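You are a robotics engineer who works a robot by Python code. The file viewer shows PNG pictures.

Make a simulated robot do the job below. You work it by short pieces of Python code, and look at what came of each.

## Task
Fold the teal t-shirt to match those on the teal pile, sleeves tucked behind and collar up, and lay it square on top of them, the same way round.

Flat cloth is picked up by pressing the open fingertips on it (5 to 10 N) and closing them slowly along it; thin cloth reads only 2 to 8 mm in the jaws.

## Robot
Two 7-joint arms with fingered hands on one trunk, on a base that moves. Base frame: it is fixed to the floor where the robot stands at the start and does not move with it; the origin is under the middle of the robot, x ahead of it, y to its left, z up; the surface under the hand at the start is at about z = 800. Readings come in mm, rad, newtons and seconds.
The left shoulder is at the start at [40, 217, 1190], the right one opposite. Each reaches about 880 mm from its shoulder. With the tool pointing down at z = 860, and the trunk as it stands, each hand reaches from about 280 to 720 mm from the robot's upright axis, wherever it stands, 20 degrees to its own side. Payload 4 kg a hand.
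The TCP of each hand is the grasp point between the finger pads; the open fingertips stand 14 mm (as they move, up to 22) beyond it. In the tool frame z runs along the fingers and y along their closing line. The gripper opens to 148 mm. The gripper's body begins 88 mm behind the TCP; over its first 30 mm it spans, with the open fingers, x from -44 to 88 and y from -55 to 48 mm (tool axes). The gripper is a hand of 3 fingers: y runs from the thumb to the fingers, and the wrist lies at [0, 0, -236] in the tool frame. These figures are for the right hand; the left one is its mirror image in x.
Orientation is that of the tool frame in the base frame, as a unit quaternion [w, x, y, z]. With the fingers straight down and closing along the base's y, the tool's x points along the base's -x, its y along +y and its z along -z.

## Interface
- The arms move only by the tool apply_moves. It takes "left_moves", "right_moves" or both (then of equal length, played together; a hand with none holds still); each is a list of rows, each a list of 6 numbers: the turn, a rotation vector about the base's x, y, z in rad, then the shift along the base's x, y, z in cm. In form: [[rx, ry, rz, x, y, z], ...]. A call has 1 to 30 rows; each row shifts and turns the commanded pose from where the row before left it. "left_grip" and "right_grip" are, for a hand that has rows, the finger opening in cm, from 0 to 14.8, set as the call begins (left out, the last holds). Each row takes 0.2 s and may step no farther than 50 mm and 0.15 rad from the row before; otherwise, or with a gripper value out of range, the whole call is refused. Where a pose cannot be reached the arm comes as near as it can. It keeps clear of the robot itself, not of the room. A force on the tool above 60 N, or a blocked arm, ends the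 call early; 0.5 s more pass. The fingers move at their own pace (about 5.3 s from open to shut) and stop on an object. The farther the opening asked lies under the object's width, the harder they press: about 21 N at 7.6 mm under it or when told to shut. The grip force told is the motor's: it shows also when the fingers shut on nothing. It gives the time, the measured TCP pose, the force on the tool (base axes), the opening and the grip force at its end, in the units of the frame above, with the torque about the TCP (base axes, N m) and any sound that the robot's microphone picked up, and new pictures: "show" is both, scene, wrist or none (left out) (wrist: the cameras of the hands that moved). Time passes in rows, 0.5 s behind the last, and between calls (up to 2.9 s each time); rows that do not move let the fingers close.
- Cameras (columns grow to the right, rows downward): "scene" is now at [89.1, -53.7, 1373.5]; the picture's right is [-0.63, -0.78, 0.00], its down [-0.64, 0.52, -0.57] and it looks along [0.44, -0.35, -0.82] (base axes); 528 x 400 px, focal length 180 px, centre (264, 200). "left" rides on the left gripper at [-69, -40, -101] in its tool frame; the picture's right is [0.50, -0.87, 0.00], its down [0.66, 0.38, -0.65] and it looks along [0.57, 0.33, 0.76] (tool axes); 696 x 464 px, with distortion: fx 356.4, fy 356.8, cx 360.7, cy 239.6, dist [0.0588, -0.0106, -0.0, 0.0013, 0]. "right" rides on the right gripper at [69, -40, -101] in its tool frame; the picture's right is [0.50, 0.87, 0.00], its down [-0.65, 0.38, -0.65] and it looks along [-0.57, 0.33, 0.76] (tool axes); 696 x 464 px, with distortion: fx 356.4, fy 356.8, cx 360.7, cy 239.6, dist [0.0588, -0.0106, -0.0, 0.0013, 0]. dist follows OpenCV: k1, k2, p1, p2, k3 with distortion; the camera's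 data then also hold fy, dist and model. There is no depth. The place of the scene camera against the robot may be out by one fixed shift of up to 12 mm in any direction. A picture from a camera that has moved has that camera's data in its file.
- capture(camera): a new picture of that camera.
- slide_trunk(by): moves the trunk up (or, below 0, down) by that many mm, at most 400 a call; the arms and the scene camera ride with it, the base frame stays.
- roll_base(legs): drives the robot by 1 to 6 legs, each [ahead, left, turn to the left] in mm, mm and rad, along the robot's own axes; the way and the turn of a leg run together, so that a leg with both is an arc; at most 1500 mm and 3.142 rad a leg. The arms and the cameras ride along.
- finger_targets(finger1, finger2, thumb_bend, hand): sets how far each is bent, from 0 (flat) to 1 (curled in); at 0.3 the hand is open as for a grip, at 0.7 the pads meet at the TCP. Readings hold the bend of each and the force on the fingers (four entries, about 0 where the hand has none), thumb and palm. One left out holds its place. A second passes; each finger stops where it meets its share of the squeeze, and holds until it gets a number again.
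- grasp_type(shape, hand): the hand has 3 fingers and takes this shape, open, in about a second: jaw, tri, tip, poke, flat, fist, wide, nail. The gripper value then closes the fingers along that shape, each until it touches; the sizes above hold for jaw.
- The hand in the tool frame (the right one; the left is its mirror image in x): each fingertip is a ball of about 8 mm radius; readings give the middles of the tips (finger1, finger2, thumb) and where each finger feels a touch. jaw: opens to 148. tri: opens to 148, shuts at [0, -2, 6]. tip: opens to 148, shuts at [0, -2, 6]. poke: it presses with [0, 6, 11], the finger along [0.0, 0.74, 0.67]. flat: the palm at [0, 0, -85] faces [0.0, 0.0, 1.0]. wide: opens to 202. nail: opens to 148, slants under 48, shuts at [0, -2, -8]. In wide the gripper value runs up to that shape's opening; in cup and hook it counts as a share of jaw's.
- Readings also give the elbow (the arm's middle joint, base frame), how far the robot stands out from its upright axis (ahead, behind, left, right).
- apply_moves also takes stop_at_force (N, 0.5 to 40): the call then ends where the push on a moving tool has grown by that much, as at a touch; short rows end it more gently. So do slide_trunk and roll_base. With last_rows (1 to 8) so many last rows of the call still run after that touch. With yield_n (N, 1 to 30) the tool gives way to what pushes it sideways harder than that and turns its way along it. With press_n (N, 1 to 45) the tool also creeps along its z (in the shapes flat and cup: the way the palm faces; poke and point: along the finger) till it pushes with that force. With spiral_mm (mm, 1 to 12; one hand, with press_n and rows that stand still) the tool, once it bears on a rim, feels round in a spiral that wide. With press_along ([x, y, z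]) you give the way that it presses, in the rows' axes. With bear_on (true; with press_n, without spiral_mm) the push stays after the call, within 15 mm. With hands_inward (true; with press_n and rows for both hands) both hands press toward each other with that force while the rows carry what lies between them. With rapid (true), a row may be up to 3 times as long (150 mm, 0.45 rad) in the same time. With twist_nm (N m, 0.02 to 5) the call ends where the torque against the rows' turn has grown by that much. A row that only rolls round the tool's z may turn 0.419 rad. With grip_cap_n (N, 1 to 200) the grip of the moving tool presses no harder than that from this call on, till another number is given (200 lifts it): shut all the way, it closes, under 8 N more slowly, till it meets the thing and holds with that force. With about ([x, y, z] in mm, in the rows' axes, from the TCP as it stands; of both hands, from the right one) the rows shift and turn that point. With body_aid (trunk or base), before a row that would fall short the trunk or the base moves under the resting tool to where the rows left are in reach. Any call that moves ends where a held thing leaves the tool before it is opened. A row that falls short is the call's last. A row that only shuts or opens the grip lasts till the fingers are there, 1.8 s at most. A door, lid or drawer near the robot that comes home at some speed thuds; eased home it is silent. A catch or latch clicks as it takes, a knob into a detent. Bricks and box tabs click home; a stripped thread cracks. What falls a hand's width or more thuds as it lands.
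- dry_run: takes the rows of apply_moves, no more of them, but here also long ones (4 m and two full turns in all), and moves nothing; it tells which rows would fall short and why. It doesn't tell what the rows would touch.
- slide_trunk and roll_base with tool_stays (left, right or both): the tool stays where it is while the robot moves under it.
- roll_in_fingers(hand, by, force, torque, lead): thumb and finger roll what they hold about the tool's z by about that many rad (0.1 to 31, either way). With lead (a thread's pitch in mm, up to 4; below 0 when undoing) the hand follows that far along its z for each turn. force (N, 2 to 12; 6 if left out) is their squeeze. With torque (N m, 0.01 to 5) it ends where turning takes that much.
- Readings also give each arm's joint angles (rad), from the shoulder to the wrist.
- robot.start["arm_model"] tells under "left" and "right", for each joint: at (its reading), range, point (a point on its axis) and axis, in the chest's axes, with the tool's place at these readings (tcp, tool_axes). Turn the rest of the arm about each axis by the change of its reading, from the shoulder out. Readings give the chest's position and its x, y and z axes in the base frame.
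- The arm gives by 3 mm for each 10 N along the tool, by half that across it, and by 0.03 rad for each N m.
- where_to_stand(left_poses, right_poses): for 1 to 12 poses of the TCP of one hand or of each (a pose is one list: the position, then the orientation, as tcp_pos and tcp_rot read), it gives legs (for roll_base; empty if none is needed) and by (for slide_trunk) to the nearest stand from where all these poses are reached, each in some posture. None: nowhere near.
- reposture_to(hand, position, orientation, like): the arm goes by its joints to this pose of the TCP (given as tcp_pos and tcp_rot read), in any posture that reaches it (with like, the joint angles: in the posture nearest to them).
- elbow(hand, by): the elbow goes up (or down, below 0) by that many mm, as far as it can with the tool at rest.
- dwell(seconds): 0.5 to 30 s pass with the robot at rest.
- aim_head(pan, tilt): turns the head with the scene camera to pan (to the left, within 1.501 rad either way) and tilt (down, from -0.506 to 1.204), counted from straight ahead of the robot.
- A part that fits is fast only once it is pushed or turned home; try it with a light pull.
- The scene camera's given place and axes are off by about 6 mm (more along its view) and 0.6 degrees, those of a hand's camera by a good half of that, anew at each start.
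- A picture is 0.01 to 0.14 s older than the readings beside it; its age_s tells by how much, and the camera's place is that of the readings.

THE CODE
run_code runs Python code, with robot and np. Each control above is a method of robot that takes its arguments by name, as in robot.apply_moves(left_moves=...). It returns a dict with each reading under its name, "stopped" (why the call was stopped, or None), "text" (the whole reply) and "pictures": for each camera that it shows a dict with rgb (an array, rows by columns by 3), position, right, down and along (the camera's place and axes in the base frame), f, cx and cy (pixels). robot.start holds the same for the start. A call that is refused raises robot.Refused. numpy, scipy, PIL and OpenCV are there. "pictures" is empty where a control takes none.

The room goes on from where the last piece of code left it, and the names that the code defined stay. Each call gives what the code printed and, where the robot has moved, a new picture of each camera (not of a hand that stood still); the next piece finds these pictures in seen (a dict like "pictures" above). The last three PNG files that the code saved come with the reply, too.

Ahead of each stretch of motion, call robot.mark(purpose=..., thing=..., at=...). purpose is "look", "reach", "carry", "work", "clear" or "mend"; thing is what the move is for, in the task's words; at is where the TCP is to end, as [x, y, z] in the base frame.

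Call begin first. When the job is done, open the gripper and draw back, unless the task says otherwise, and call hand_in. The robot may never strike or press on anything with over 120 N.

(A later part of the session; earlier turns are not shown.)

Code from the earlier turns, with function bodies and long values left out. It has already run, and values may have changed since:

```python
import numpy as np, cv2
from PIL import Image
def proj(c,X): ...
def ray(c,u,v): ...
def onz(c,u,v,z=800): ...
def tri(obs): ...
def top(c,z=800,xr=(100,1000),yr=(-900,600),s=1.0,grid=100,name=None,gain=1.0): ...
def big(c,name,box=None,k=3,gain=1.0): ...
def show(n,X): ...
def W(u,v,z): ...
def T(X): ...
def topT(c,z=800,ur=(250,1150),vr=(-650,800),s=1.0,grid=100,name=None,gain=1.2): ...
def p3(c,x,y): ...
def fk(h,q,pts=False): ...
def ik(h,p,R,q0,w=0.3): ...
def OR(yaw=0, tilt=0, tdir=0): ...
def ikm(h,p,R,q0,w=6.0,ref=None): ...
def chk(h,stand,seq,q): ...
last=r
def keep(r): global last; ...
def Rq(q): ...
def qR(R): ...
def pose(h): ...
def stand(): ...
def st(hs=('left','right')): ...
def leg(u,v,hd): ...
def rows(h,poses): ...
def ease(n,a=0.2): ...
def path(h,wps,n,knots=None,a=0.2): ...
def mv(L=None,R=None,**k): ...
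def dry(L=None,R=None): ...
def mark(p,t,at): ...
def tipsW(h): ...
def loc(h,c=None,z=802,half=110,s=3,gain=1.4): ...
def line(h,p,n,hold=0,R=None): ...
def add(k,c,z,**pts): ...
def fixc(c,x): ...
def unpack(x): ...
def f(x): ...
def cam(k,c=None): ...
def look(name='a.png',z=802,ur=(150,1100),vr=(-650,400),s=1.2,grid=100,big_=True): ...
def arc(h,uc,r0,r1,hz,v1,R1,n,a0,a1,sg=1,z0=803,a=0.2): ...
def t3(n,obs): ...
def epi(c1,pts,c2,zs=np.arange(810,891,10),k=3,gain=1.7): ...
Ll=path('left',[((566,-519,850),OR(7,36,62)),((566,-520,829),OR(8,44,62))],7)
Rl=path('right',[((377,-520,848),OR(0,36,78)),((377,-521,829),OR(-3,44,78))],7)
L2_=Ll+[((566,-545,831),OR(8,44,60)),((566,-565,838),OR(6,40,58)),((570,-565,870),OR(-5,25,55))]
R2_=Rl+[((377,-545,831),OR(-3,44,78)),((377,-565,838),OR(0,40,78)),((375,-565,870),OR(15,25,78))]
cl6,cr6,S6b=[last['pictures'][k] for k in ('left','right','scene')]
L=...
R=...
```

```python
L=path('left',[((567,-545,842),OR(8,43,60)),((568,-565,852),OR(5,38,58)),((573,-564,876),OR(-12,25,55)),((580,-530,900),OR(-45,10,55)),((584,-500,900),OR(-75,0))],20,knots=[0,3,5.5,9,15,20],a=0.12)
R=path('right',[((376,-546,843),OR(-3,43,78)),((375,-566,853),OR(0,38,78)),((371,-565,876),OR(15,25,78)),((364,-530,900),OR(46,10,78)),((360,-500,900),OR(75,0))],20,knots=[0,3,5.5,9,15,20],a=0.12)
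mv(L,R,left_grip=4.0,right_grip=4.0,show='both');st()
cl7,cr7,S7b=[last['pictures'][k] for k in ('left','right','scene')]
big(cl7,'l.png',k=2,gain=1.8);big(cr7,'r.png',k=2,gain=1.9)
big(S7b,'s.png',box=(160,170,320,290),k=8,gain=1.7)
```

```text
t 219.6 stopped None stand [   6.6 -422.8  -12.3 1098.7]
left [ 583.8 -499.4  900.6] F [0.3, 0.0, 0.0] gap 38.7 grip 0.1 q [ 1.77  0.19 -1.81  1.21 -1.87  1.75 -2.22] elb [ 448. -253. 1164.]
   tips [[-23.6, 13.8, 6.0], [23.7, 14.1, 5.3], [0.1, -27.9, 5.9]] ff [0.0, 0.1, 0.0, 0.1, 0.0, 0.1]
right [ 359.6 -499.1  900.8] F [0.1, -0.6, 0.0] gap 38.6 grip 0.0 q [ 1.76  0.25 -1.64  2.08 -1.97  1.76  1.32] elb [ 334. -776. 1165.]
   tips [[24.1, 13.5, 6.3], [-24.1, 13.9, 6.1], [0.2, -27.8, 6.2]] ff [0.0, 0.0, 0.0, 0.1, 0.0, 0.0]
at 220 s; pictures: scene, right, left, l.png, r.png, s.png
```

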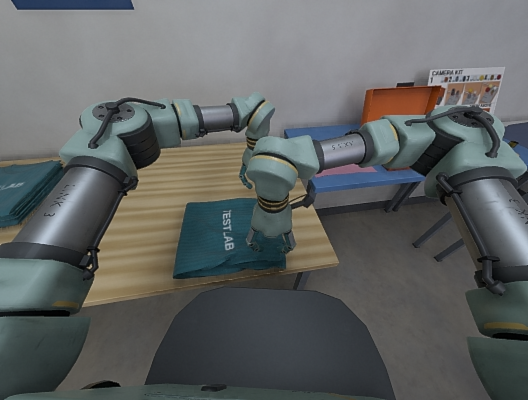

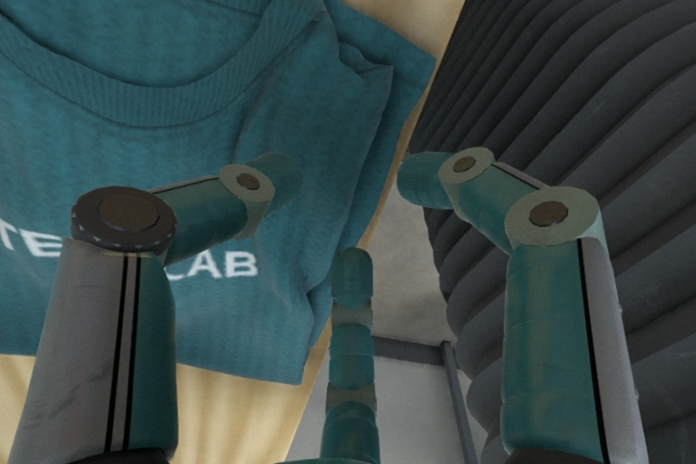

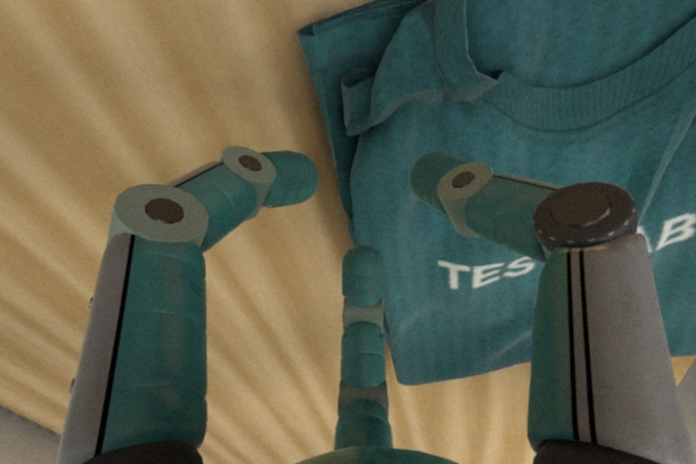

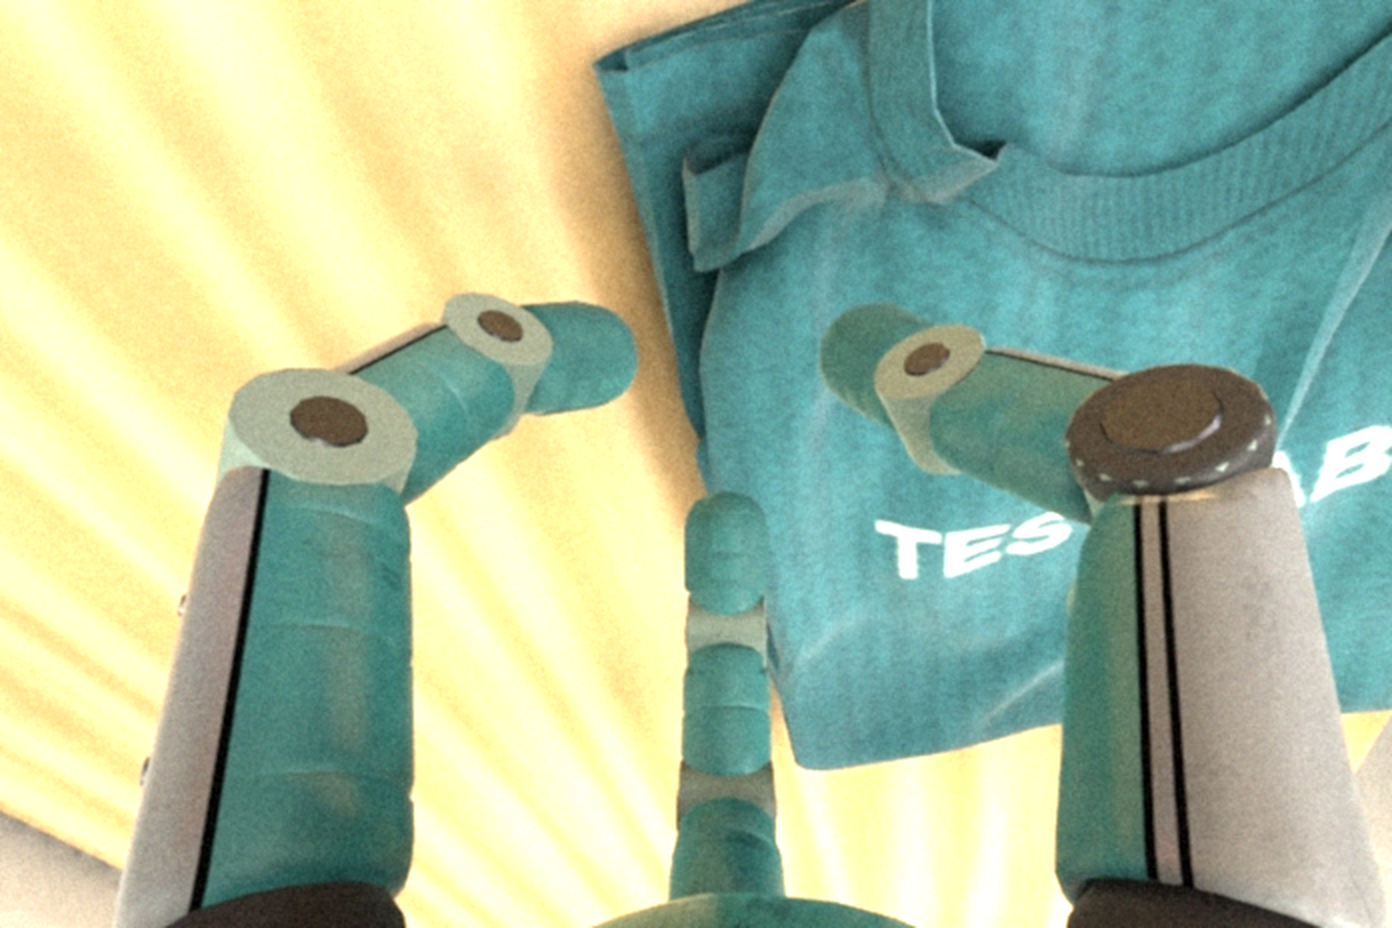

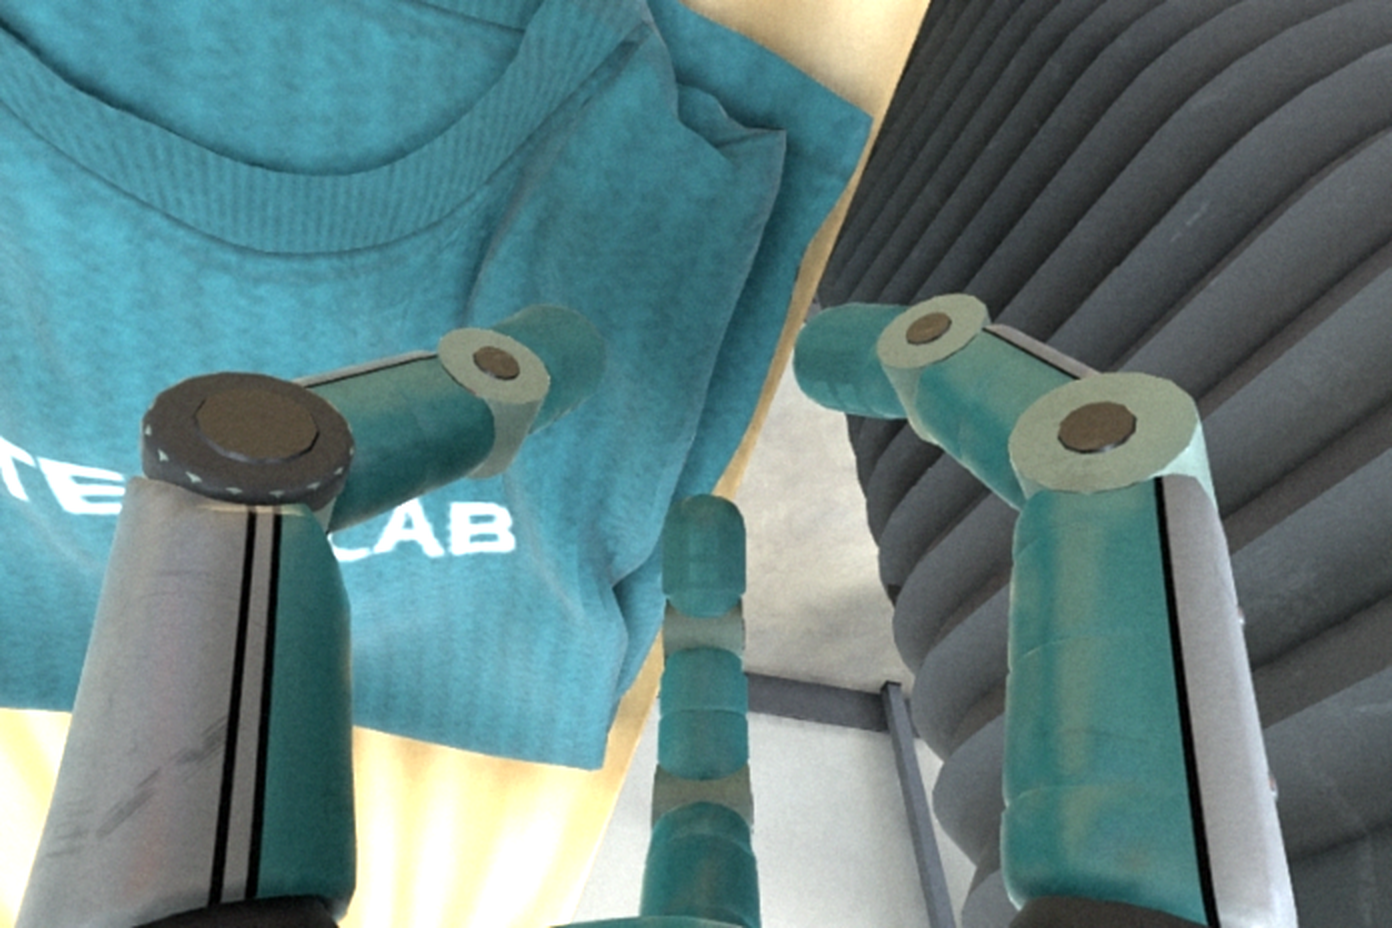

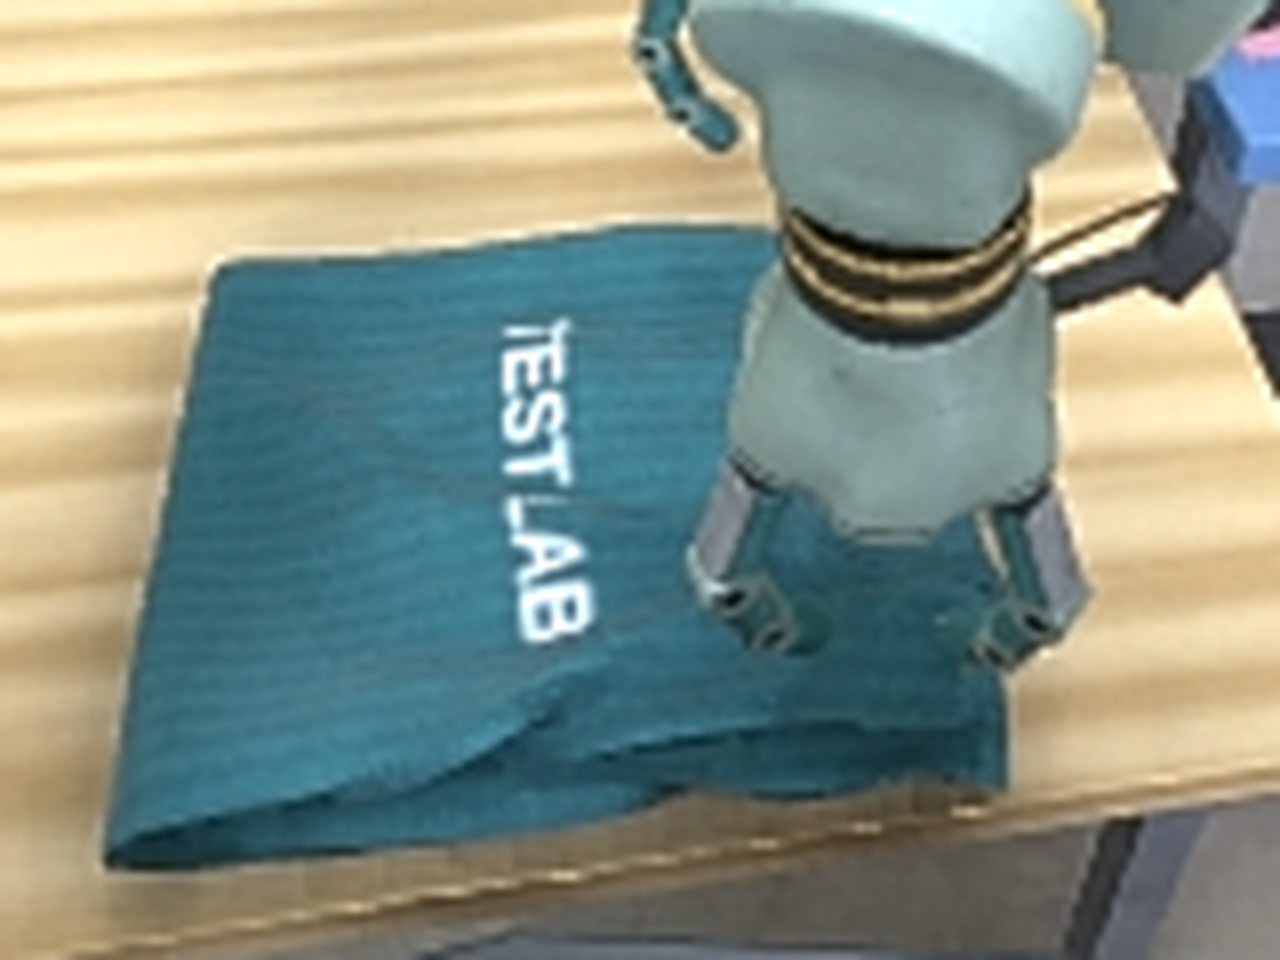

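```python
CL7,CR7=cam('left',cl7),cam('right',cr7)
def mk(o,h,ur,vr,s):
    for X in tipsW(h):
        t=T(X);cv2.circle(o,(int((vr[1]-t[1])*s),int((ur[1]-t[0])*s)),int(8*s),(255,0,0),1)
    return o
outs=[]
for z in (810,830):
    A=mk(topT(CL7,z=z,ur=(500,640),vr=(-570,-410),s=5,grid=25,gain=2.0),'left',(500,640),(-570,-410),5)
    B=mk(topT(CR7,z=z,ur=(305,445),vr=(-570,-410),s=5,grid=25,gain=2.0),'right',(305,445),(-570,-410),5)
    outs.append(np.vstack([A,B]))
Image.fromarray(np.hstack(outs)).save('a.png')
t3('B bottom right',[(CR7,256,275),(cam('scene',S7b),160+528/8,170+640/8)])
t3('T topleft',[(CL7,438,261),(CR7,0,226)])
t3('collar seam low',[(CL7,560,131),(CR7,140,127)])
t3('far hem corner',[(CL7,297,32),(cam('left',cl6),443,81)])
t3('near hem corner',[(CR7,437,59),(cam('right',seen['right']) if False else cam('right',cr6),353,63)])
A=topT(CL7,z=828,ur=(310,640),vr=(-570,-200),s=2.2,grid=50,gain=1.8);B=topT(CR7,z=828,ur=(310,640),vr=(-570,-200),s=2.2,grid=50,gain=1.9)
Image.fromarray(np.hstack([A,B])).save('b.png')
```

```text
B bottom right [ 401.4 -376.   822.3] [array([ 1.7, -0.8]), array([-0.2, -0.4])]
T topleft [ 556.1 -384.4  819.3] [array([1.6, 6.3]), array([ 1.7, -7.4])]
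collar seam low [ 476.9 -461.6  802.8] [array([0.2, 1.4]), array([ 0.2, -1.5])]
far hem corner [ 605.1 -548.5  809.3] [array([-0.9,  0.8]), array([1.1, 1.6])]
near hem corner [ 329.2 -539.8  808.6] [array([-0.2, -0.4]), array([ 0.7, -0.3])]
at 220 s; pictures: a.png, b.png
```

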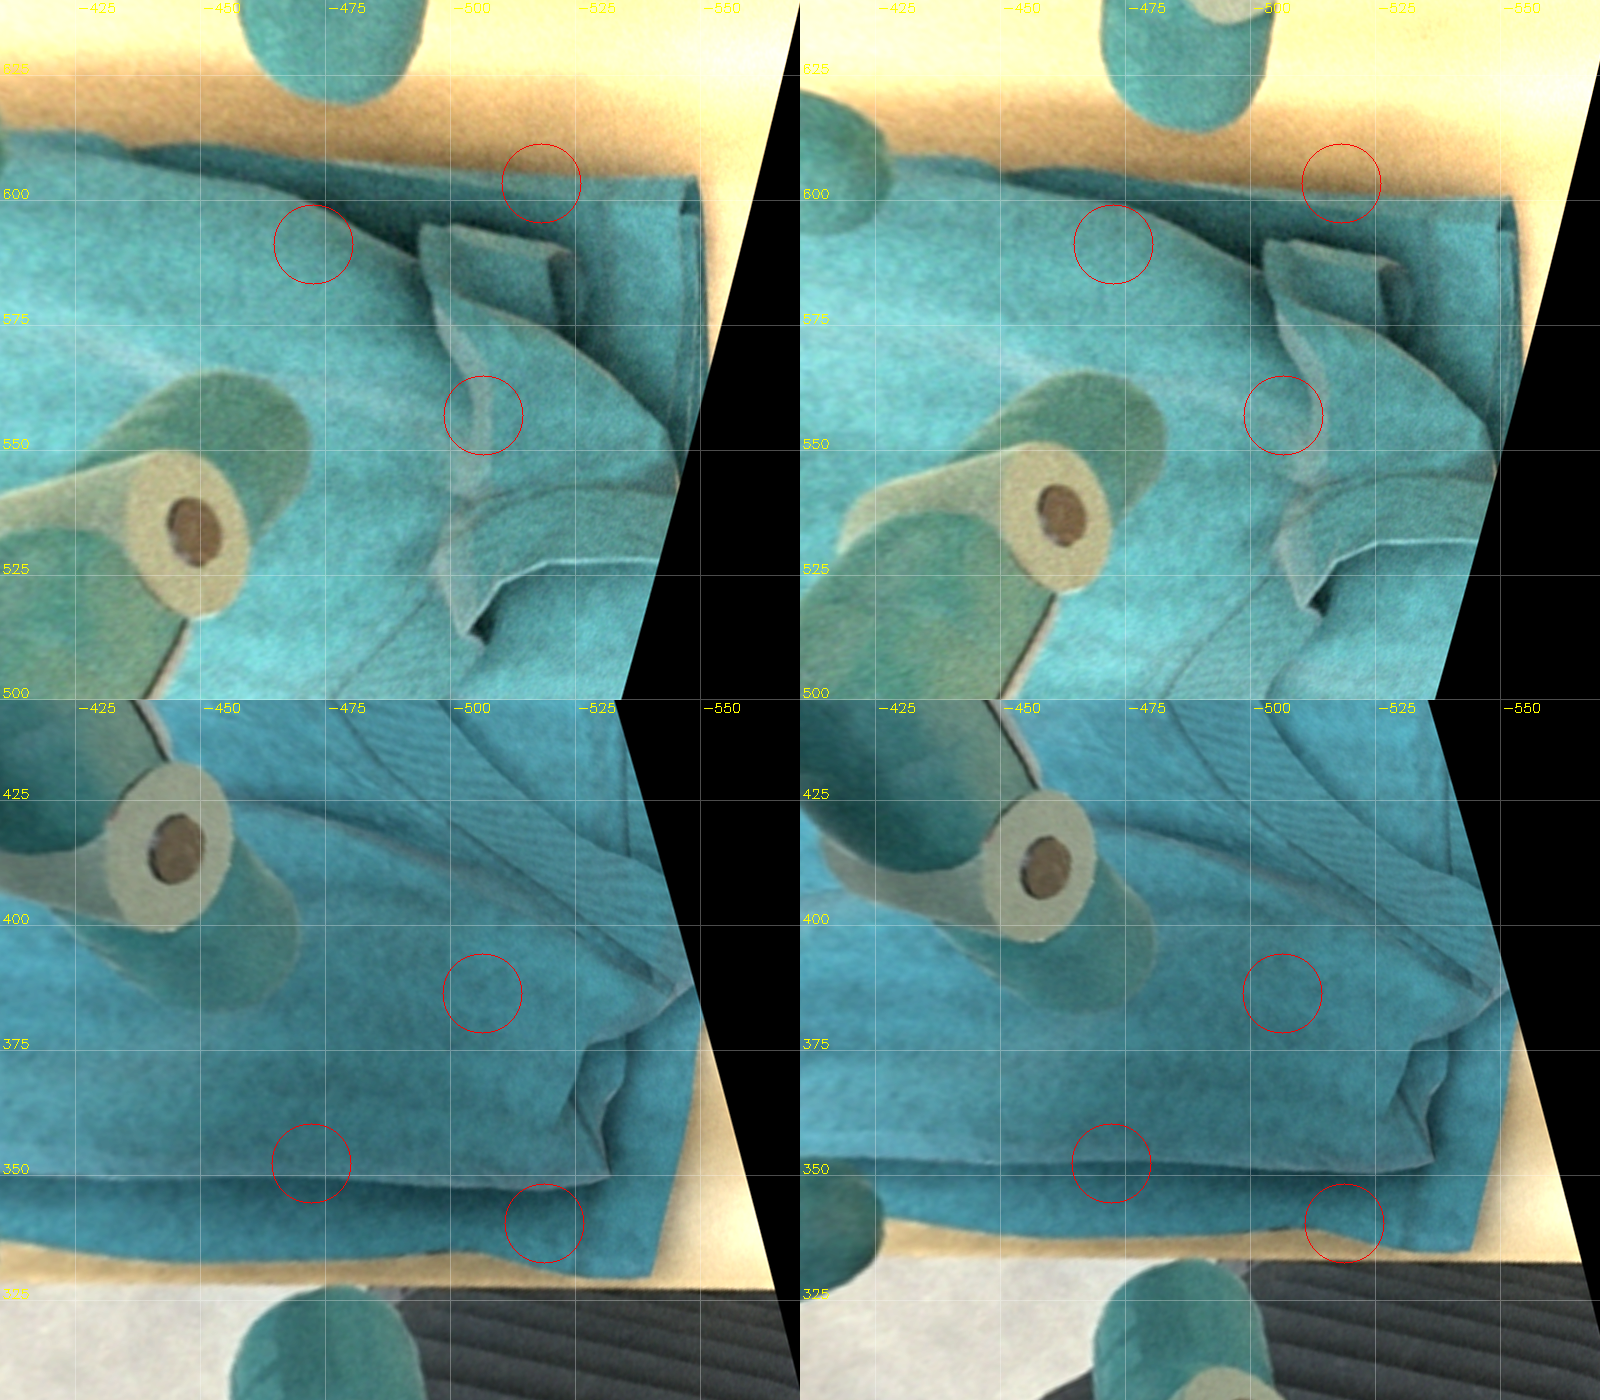

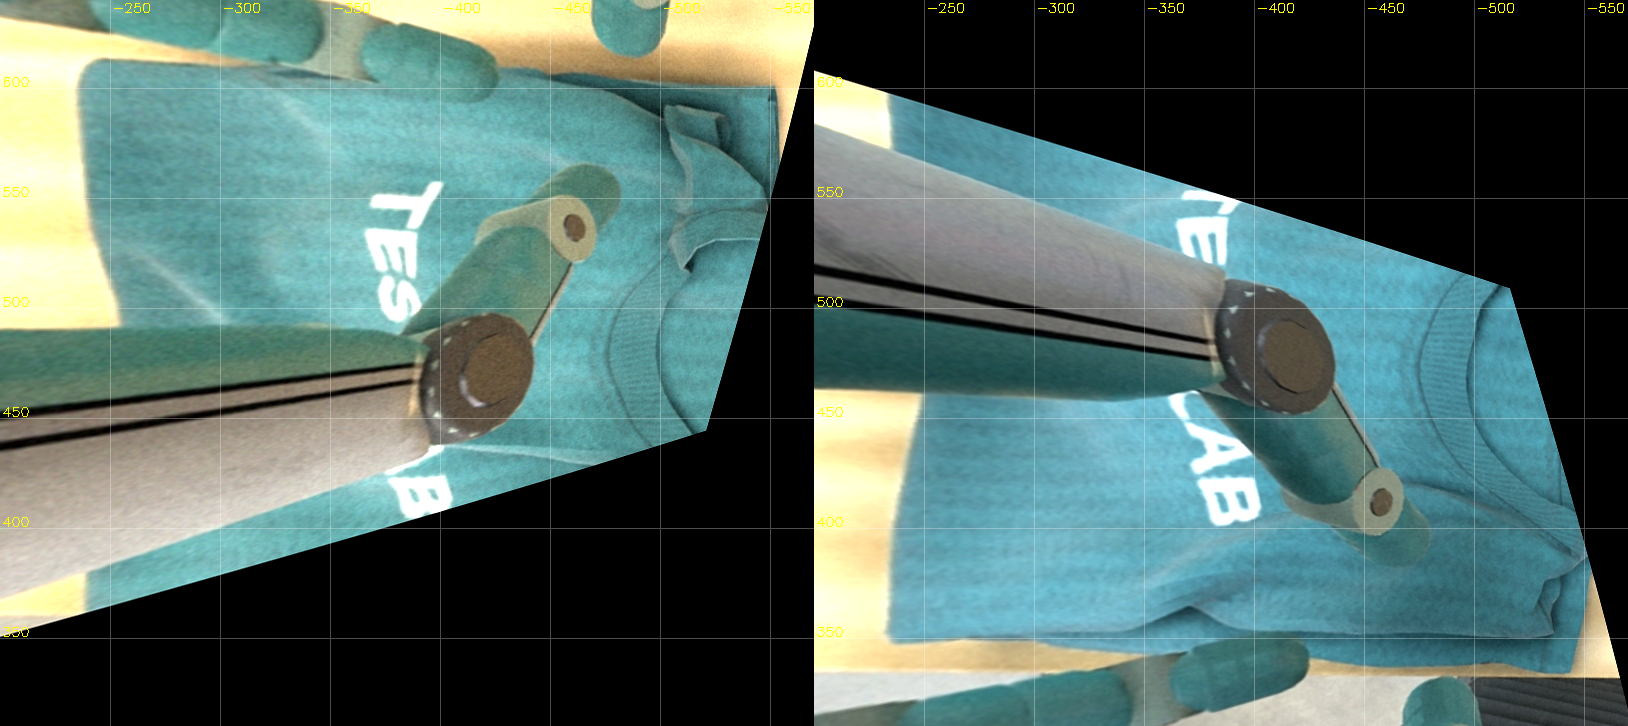

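```python
mark('reach','teal t-shirt',(581,-492,820))
L=path('left',[((581,-493,866),OR(-91,4,180)),((581,-492,836),OR(-93,5,180))],8,knots=[0,5,8])
R=path('right',[((359,-492,866),OR(88,4,0)),((359,-491,836),OR(90,5,0))],8,knots=[0,5,8])
mv(L,R,left_grip=5.9,right_grip=5.9,show='both');st()
cl8,cr8=[last['pictures'][k] for k in ('left','right')]
A=loc('left',cam('left',cl8),z=812,half=70,s=6,gain=2.0);B=loc('right',cam('right',cr8),z=812,half=70,s=6,gain=2.2)
Image.fromarray(np.hstack([A,B])).save('a.png')
big(cl8,'l.png',k=2,gain=1.8);big(cr8,'r.png',k=2,gain=1.9)
```

```text
t 221.7 stopped None stand [   6.6 -422.8  -12.3 1098.5]
left [ 580.9 -492.2  836.4] F [0.7, -0.2, 0.3] gap 58.9 grip 0.0 q [ 1.64  0.19 -1.82  1.14 -1.86  1.71 -2.6 ] elb [ 453. -255. 1119.]
   tips [[-33.1, 18.6, 5.9], [33.1, 19.8, 5.4], [0.6, -37.7, 6.1]] ff [0.0, 0.1, 0.0, 0.1, 0.0, 0.0]
right [ 359.6 -490.7  835.5] F [0.1, -0.2, 0.2] gap 57.0 grip 0.0 q [ 1.68  0.2  -1.78  2.14 -2.17  1.65  1.25] elb [ 344. -762. 1132.]
   tips [[31.7, 18.5, 5.3], [-32.0, 18.4, 6.0], [0.1, -37.4, 5.1]] ff [0.0, 0.0, 0.0, 0.0, 0.0, 0.0]
at 222 s; pictures: scene, right, left, a.png, l.png, r.png
```

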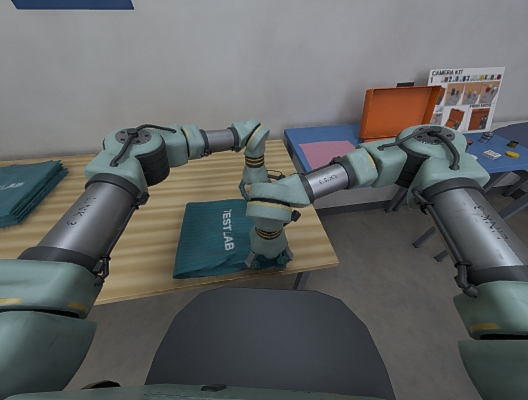

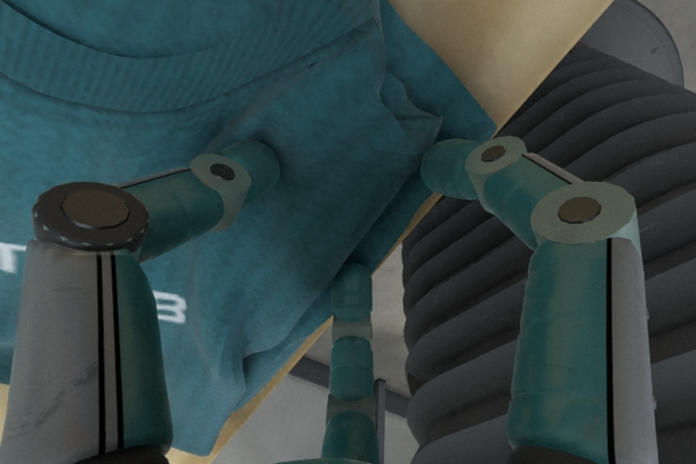

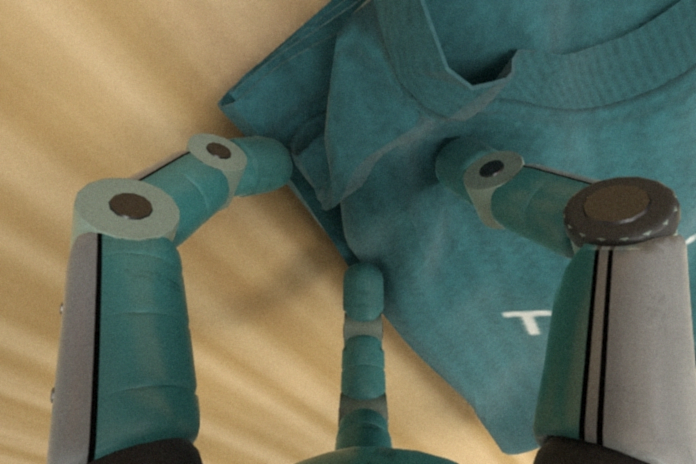

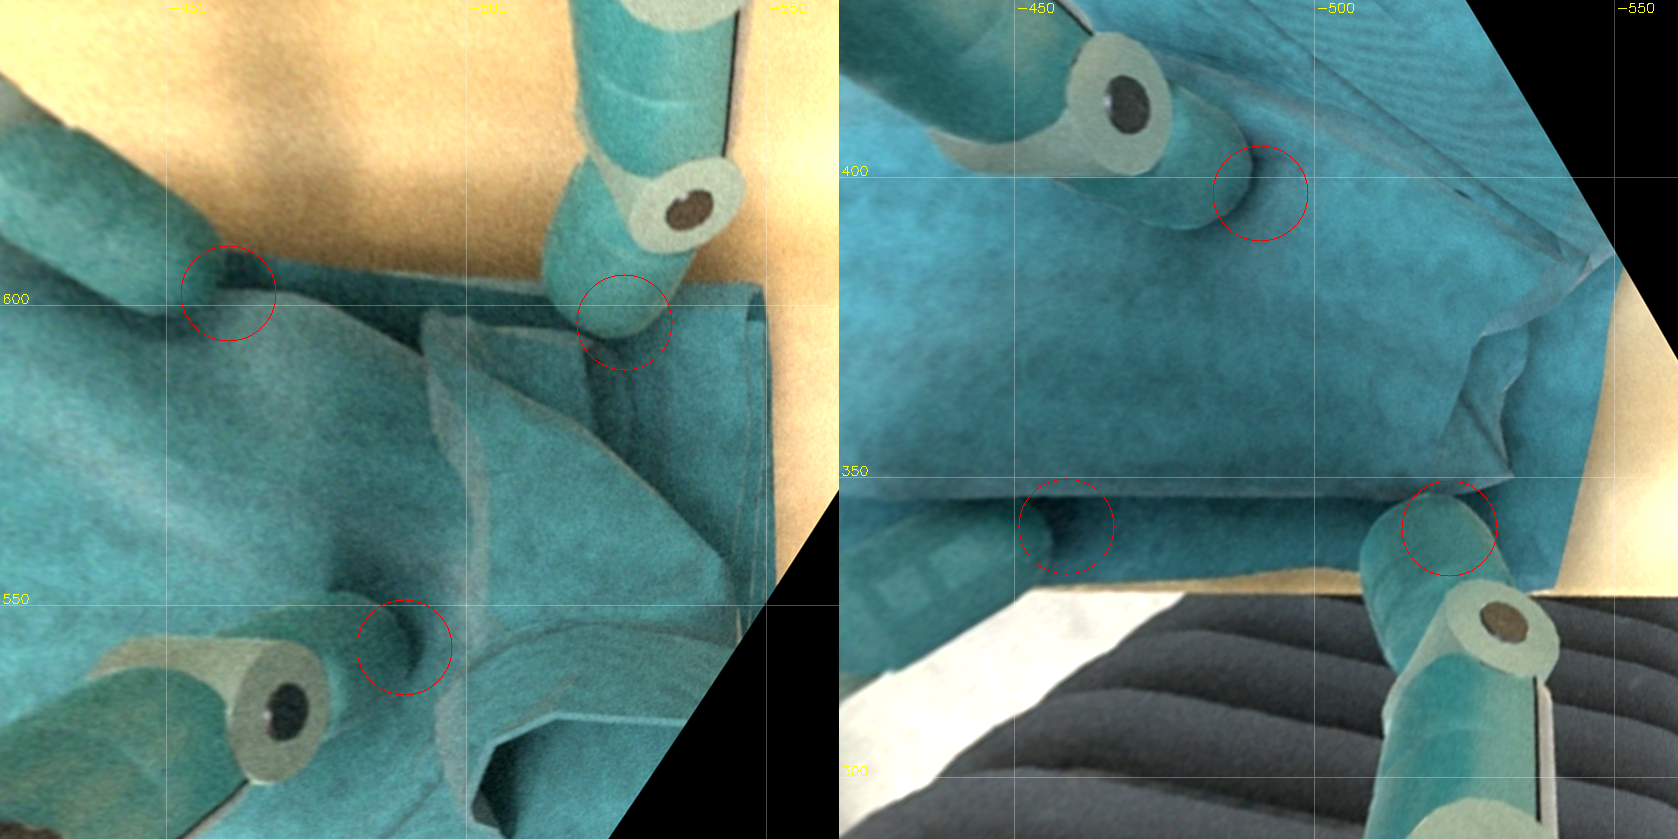

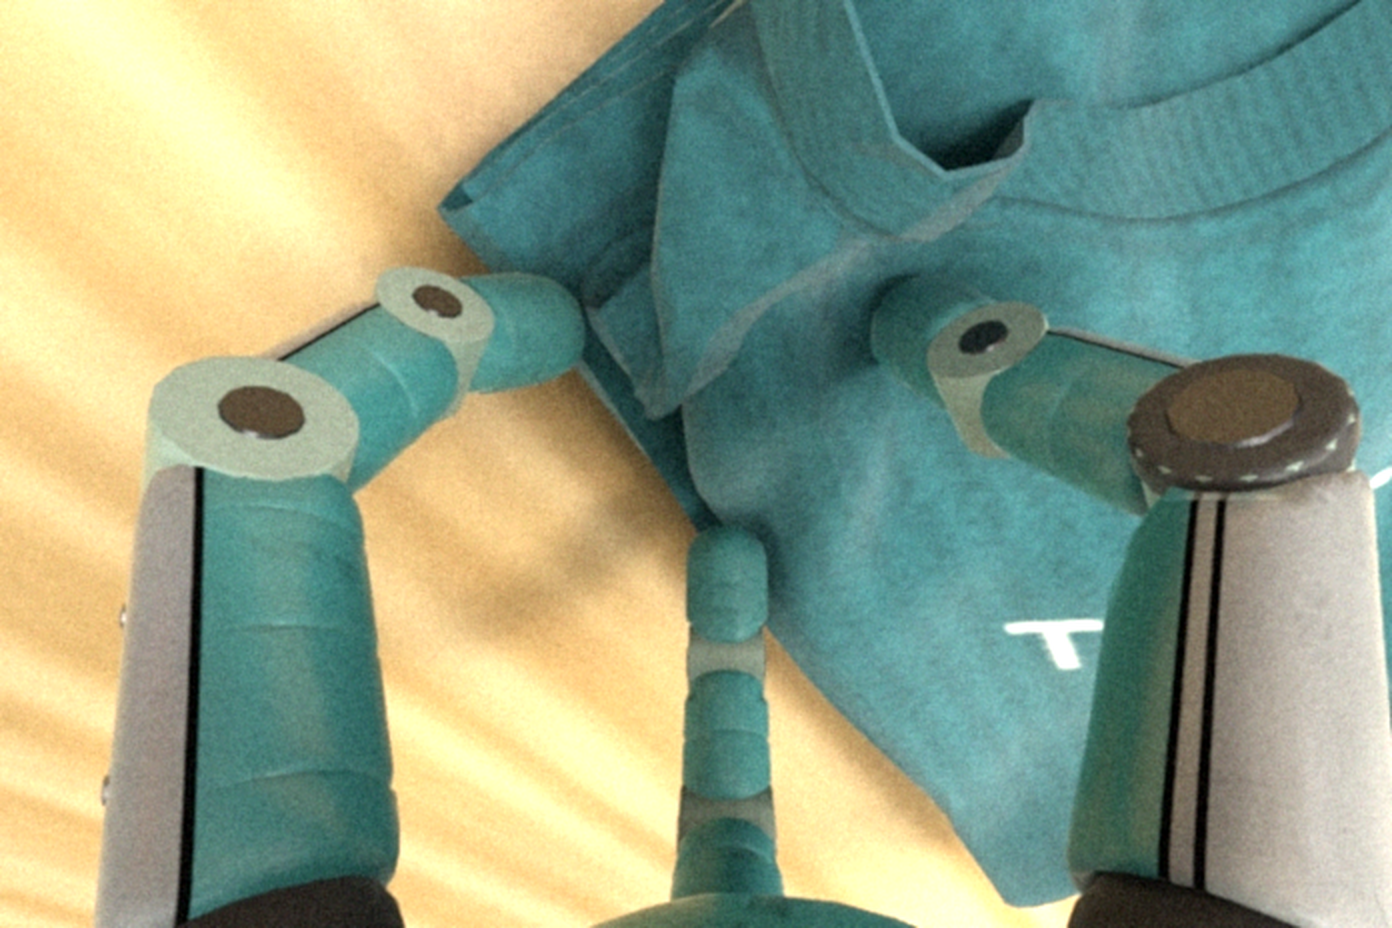

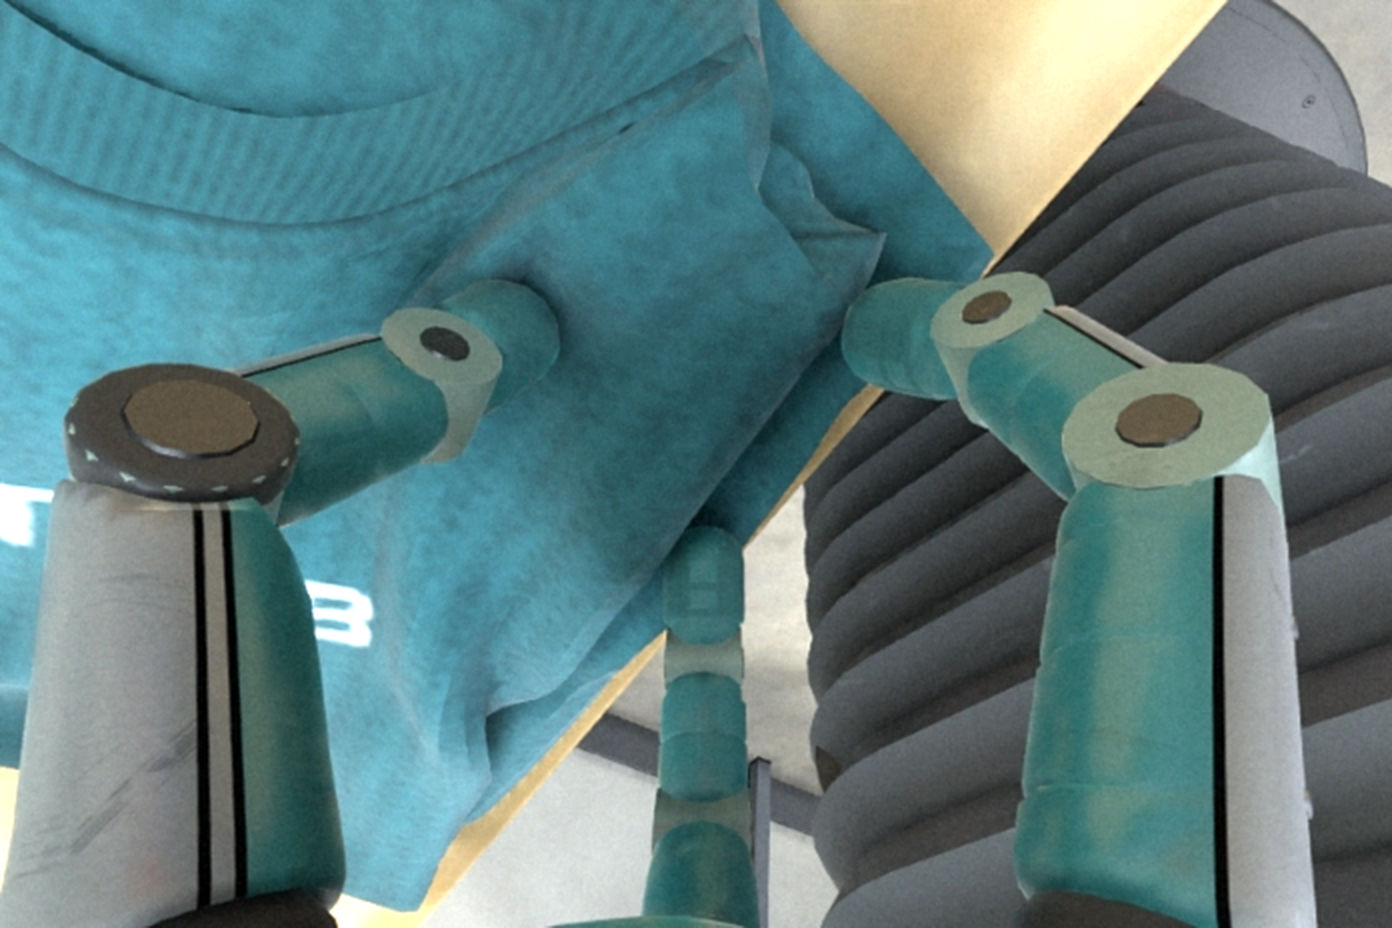

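```python
mark('reach','teal t-shirt',(581,-492,818))
L=line('left',(581,-493,825),2,hold=5);R=line('right',(358.5,-491,825),2,hold=5)
mv(L,R,press_n=8,press_along=[0,0,-1],show='wrist');st()
cl9,cr9=[last['pictures'][k] for k in ('left','right')]
big(cl9,'l.png',k=2,gain=1.8);big(cr9,'r.png',k=2,gain=1.9)
```

```text
t 224.1 stopped None stand [   6.6 -422.8  -12.3 1098.5]
left [ 581.2 -493.5  820.9] F [2.0, 0.7, 7.9] gap 59.5 grip 0.1 q [ 1.62  0.18 -1.82  1.12 -1.86  1.69 -2.59] elb [ 453. -259. 1109.]
   tips [[-31.9, 18.7, 5.9], [33.1, 19.8, 5.4], [0.6, -37.7, 6.1]] ff [0.0, 0.0, 0.0, 0.1, 0.1, 0.2]
right [ 358.  -491.   818.3] F [-0.4, -0.6, 7.9] gap 59.5 grip 0.0 q [ 1.65  0.2  -1.81  2.14 -2.22  1.63  1.27] elb [ 345. -761. 1120.]
   tips [[31.7, 18.5, 5.3], [-32.0, 18.4, 6.0], [0.4, -37.0, 5.0]] ff [0.1, 0.1, 0.1, 0.0, 0.0, 0.0]
at 224 s; pictures: scene, right, left, l.png, r.png
```

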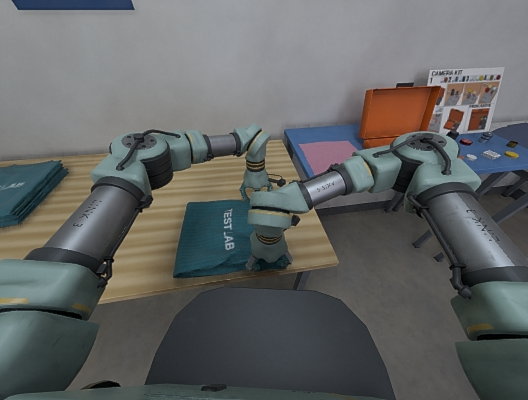

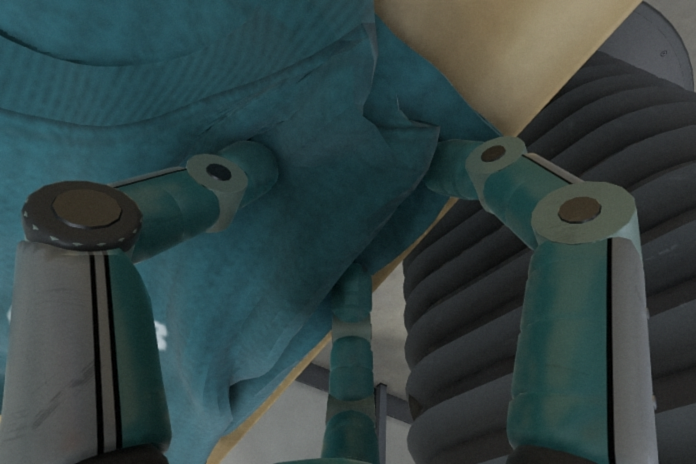

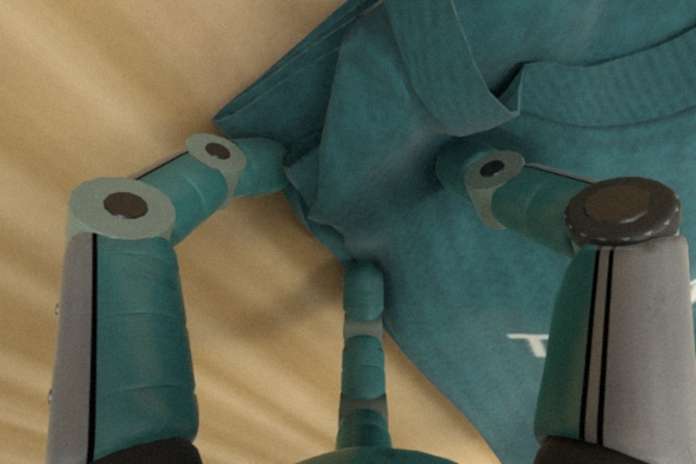

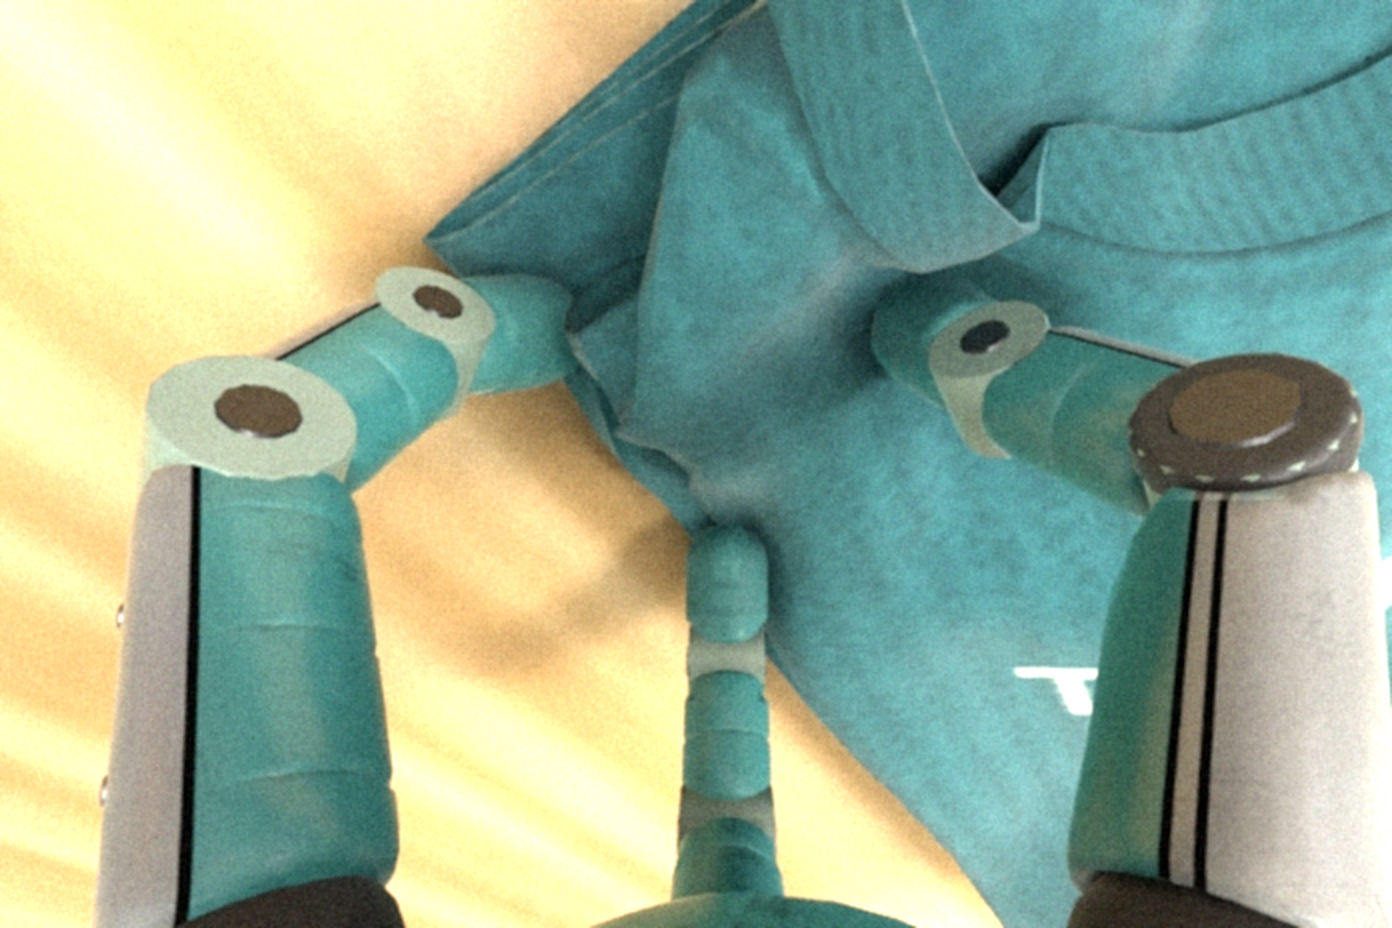

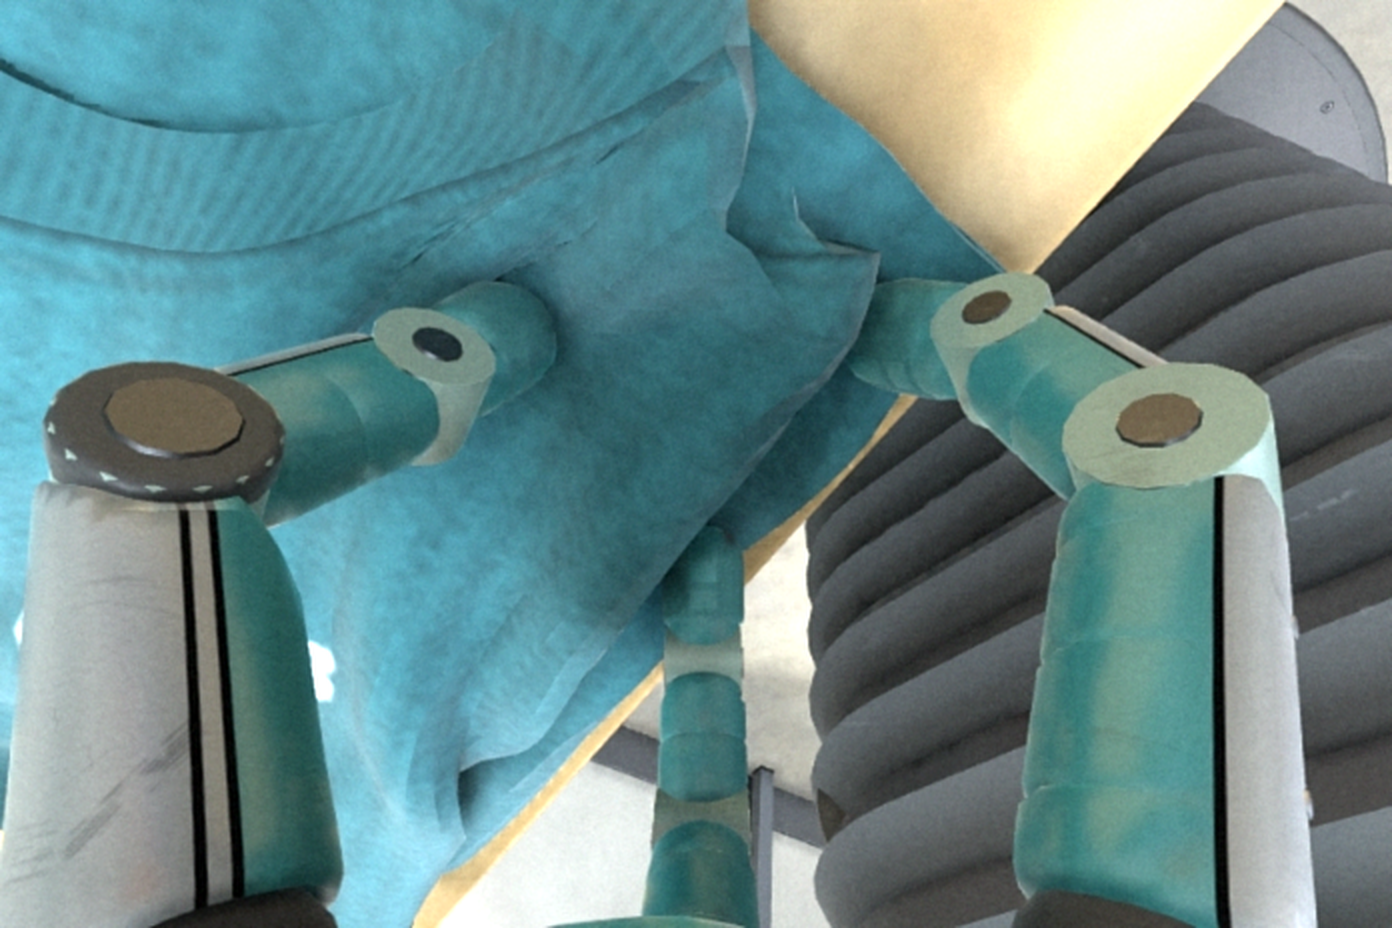

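```python
print(last['text'])
for h in ('left','right'):
    k=[x for x in last if x.startswith(h) and 'torque' in x];print(k)
    F=np.array(last[h+'_contact_force']);M=np.array(last[k[0]])*1000
    r=tipsW(h)-np.array(last[h+'_tcp_pos']);r[:,2]-=8
    M0=M-np.cross(r.mean(0)*[0,0,1],F*[1,1,0])
    A=np.array([[1,1,1],r[:,1],-r[:,0]]);print(h,'tips',[tuple(np.round(T(x),1)) for x in tipsW(h)],'loads',np.round(np.linalg.solve(A,[F[2],M0[0],M0[1]]),1))
```

```text
time_s: 224.1
left_tcp_pos: [417.1, -638.2, 820.9]
left_tcp_rot: [-0.033, 0.816, 0.577, -0.023]
left_contact_force: [2.0, 0.7, 7.9]
left_mean force: [1.69, 0.36, 8.05]
left_wrist_torque: [0.23, -0.01, -0.04]
left_finger_gap: 59.5
left_gripper_force: 0.1
left_shape: jaw
left_bend: [0.54, 0.54, 0.54]
left_finger forces: [0.0, 0.0, 0.0, 0.1, 0.1, 0.2]
left_fingertips: [[-31.9, 18.7, 5.9], [33.1, 19.8, 5.4], [0.6, -37.7, 6.1]]
left_joint angles: [1.618, 0.178, -1.822, 1.121, -1.864, 1.689, -2.59]
left_elbow: [361.0, -377.0, 1109.0]
right_tcp_pos: [203.8, -572.5, 818.3]
right_tcp_rot: [0.027, -0.596, 0.801, -0.038]
right_contact_force: [-0.4, -0.6, 7.9]
right_mean force: [0.0, -0.51, 5.43]
right_wrist_torque: [-0.05, -0.13, -0.02]
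right_finger_gap: 59.5
right_gripper_force: 0.0
right_shape: jaw
right_bend: [0.54, 0.54, 0.54]
right_finger forces: [0.1, 0.1, 0.1, 0.0, 0.0, 0.0]
right_fingertips: [[31.7, 18.5, 5.3], [-32.0, 18.4, 6.0], [0.4, -37.0, 5.0]]
right_joint angles: [1.646, 0.201, -1.81, 2.142, -2.215, 1.628, 1.269]
right_elbow: [115.0, -828.0, 1120.0]
left joints allow a turn about the tool's z of: [0.349, -5.934]
right joints allow a turn about the tool's z of: [2.269, -4.538]
trunk travel left (down, up): [-269.0, 236.0]
robot x, y, heading: [-113.8, -407.3, -0.503]
stands out: [650.0, 280.0, 330.0, 330.0]
chest position: [-111.8, -408.7, 1098.5]
chest axes: [[0.8793, -0.4763, -0.0036], [0.4763, 0.8793, 0.0], [0.0032, -0.0017, 1.0]]
head pan, tilt: [0.052, 0.799]
['left_wrist_torque']
left tips [(np.float64(597.7), np.float64(-526.3), np.float64(813.5)), (np.float64(602.2), np.float64(-461.4), np.float64(813.9)), (np.float64(543.2), np.float64(-490.9), np.float64(817.8))] loads [-1.2  4.9  4.3]
['right_wrist_torque']
right tips [(np.float64(340.0), np.float64(-522.7), np.float64(811.4)), (np.float64(340.4), np.float64(-459.0), np.float64(810.5)), (np.float64(395.3), np.float64(-491.6), np.float64(816.8))] loads [1.4 1.4 5.1]
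at 224 s; pictures: none, as the robot has not moved
```

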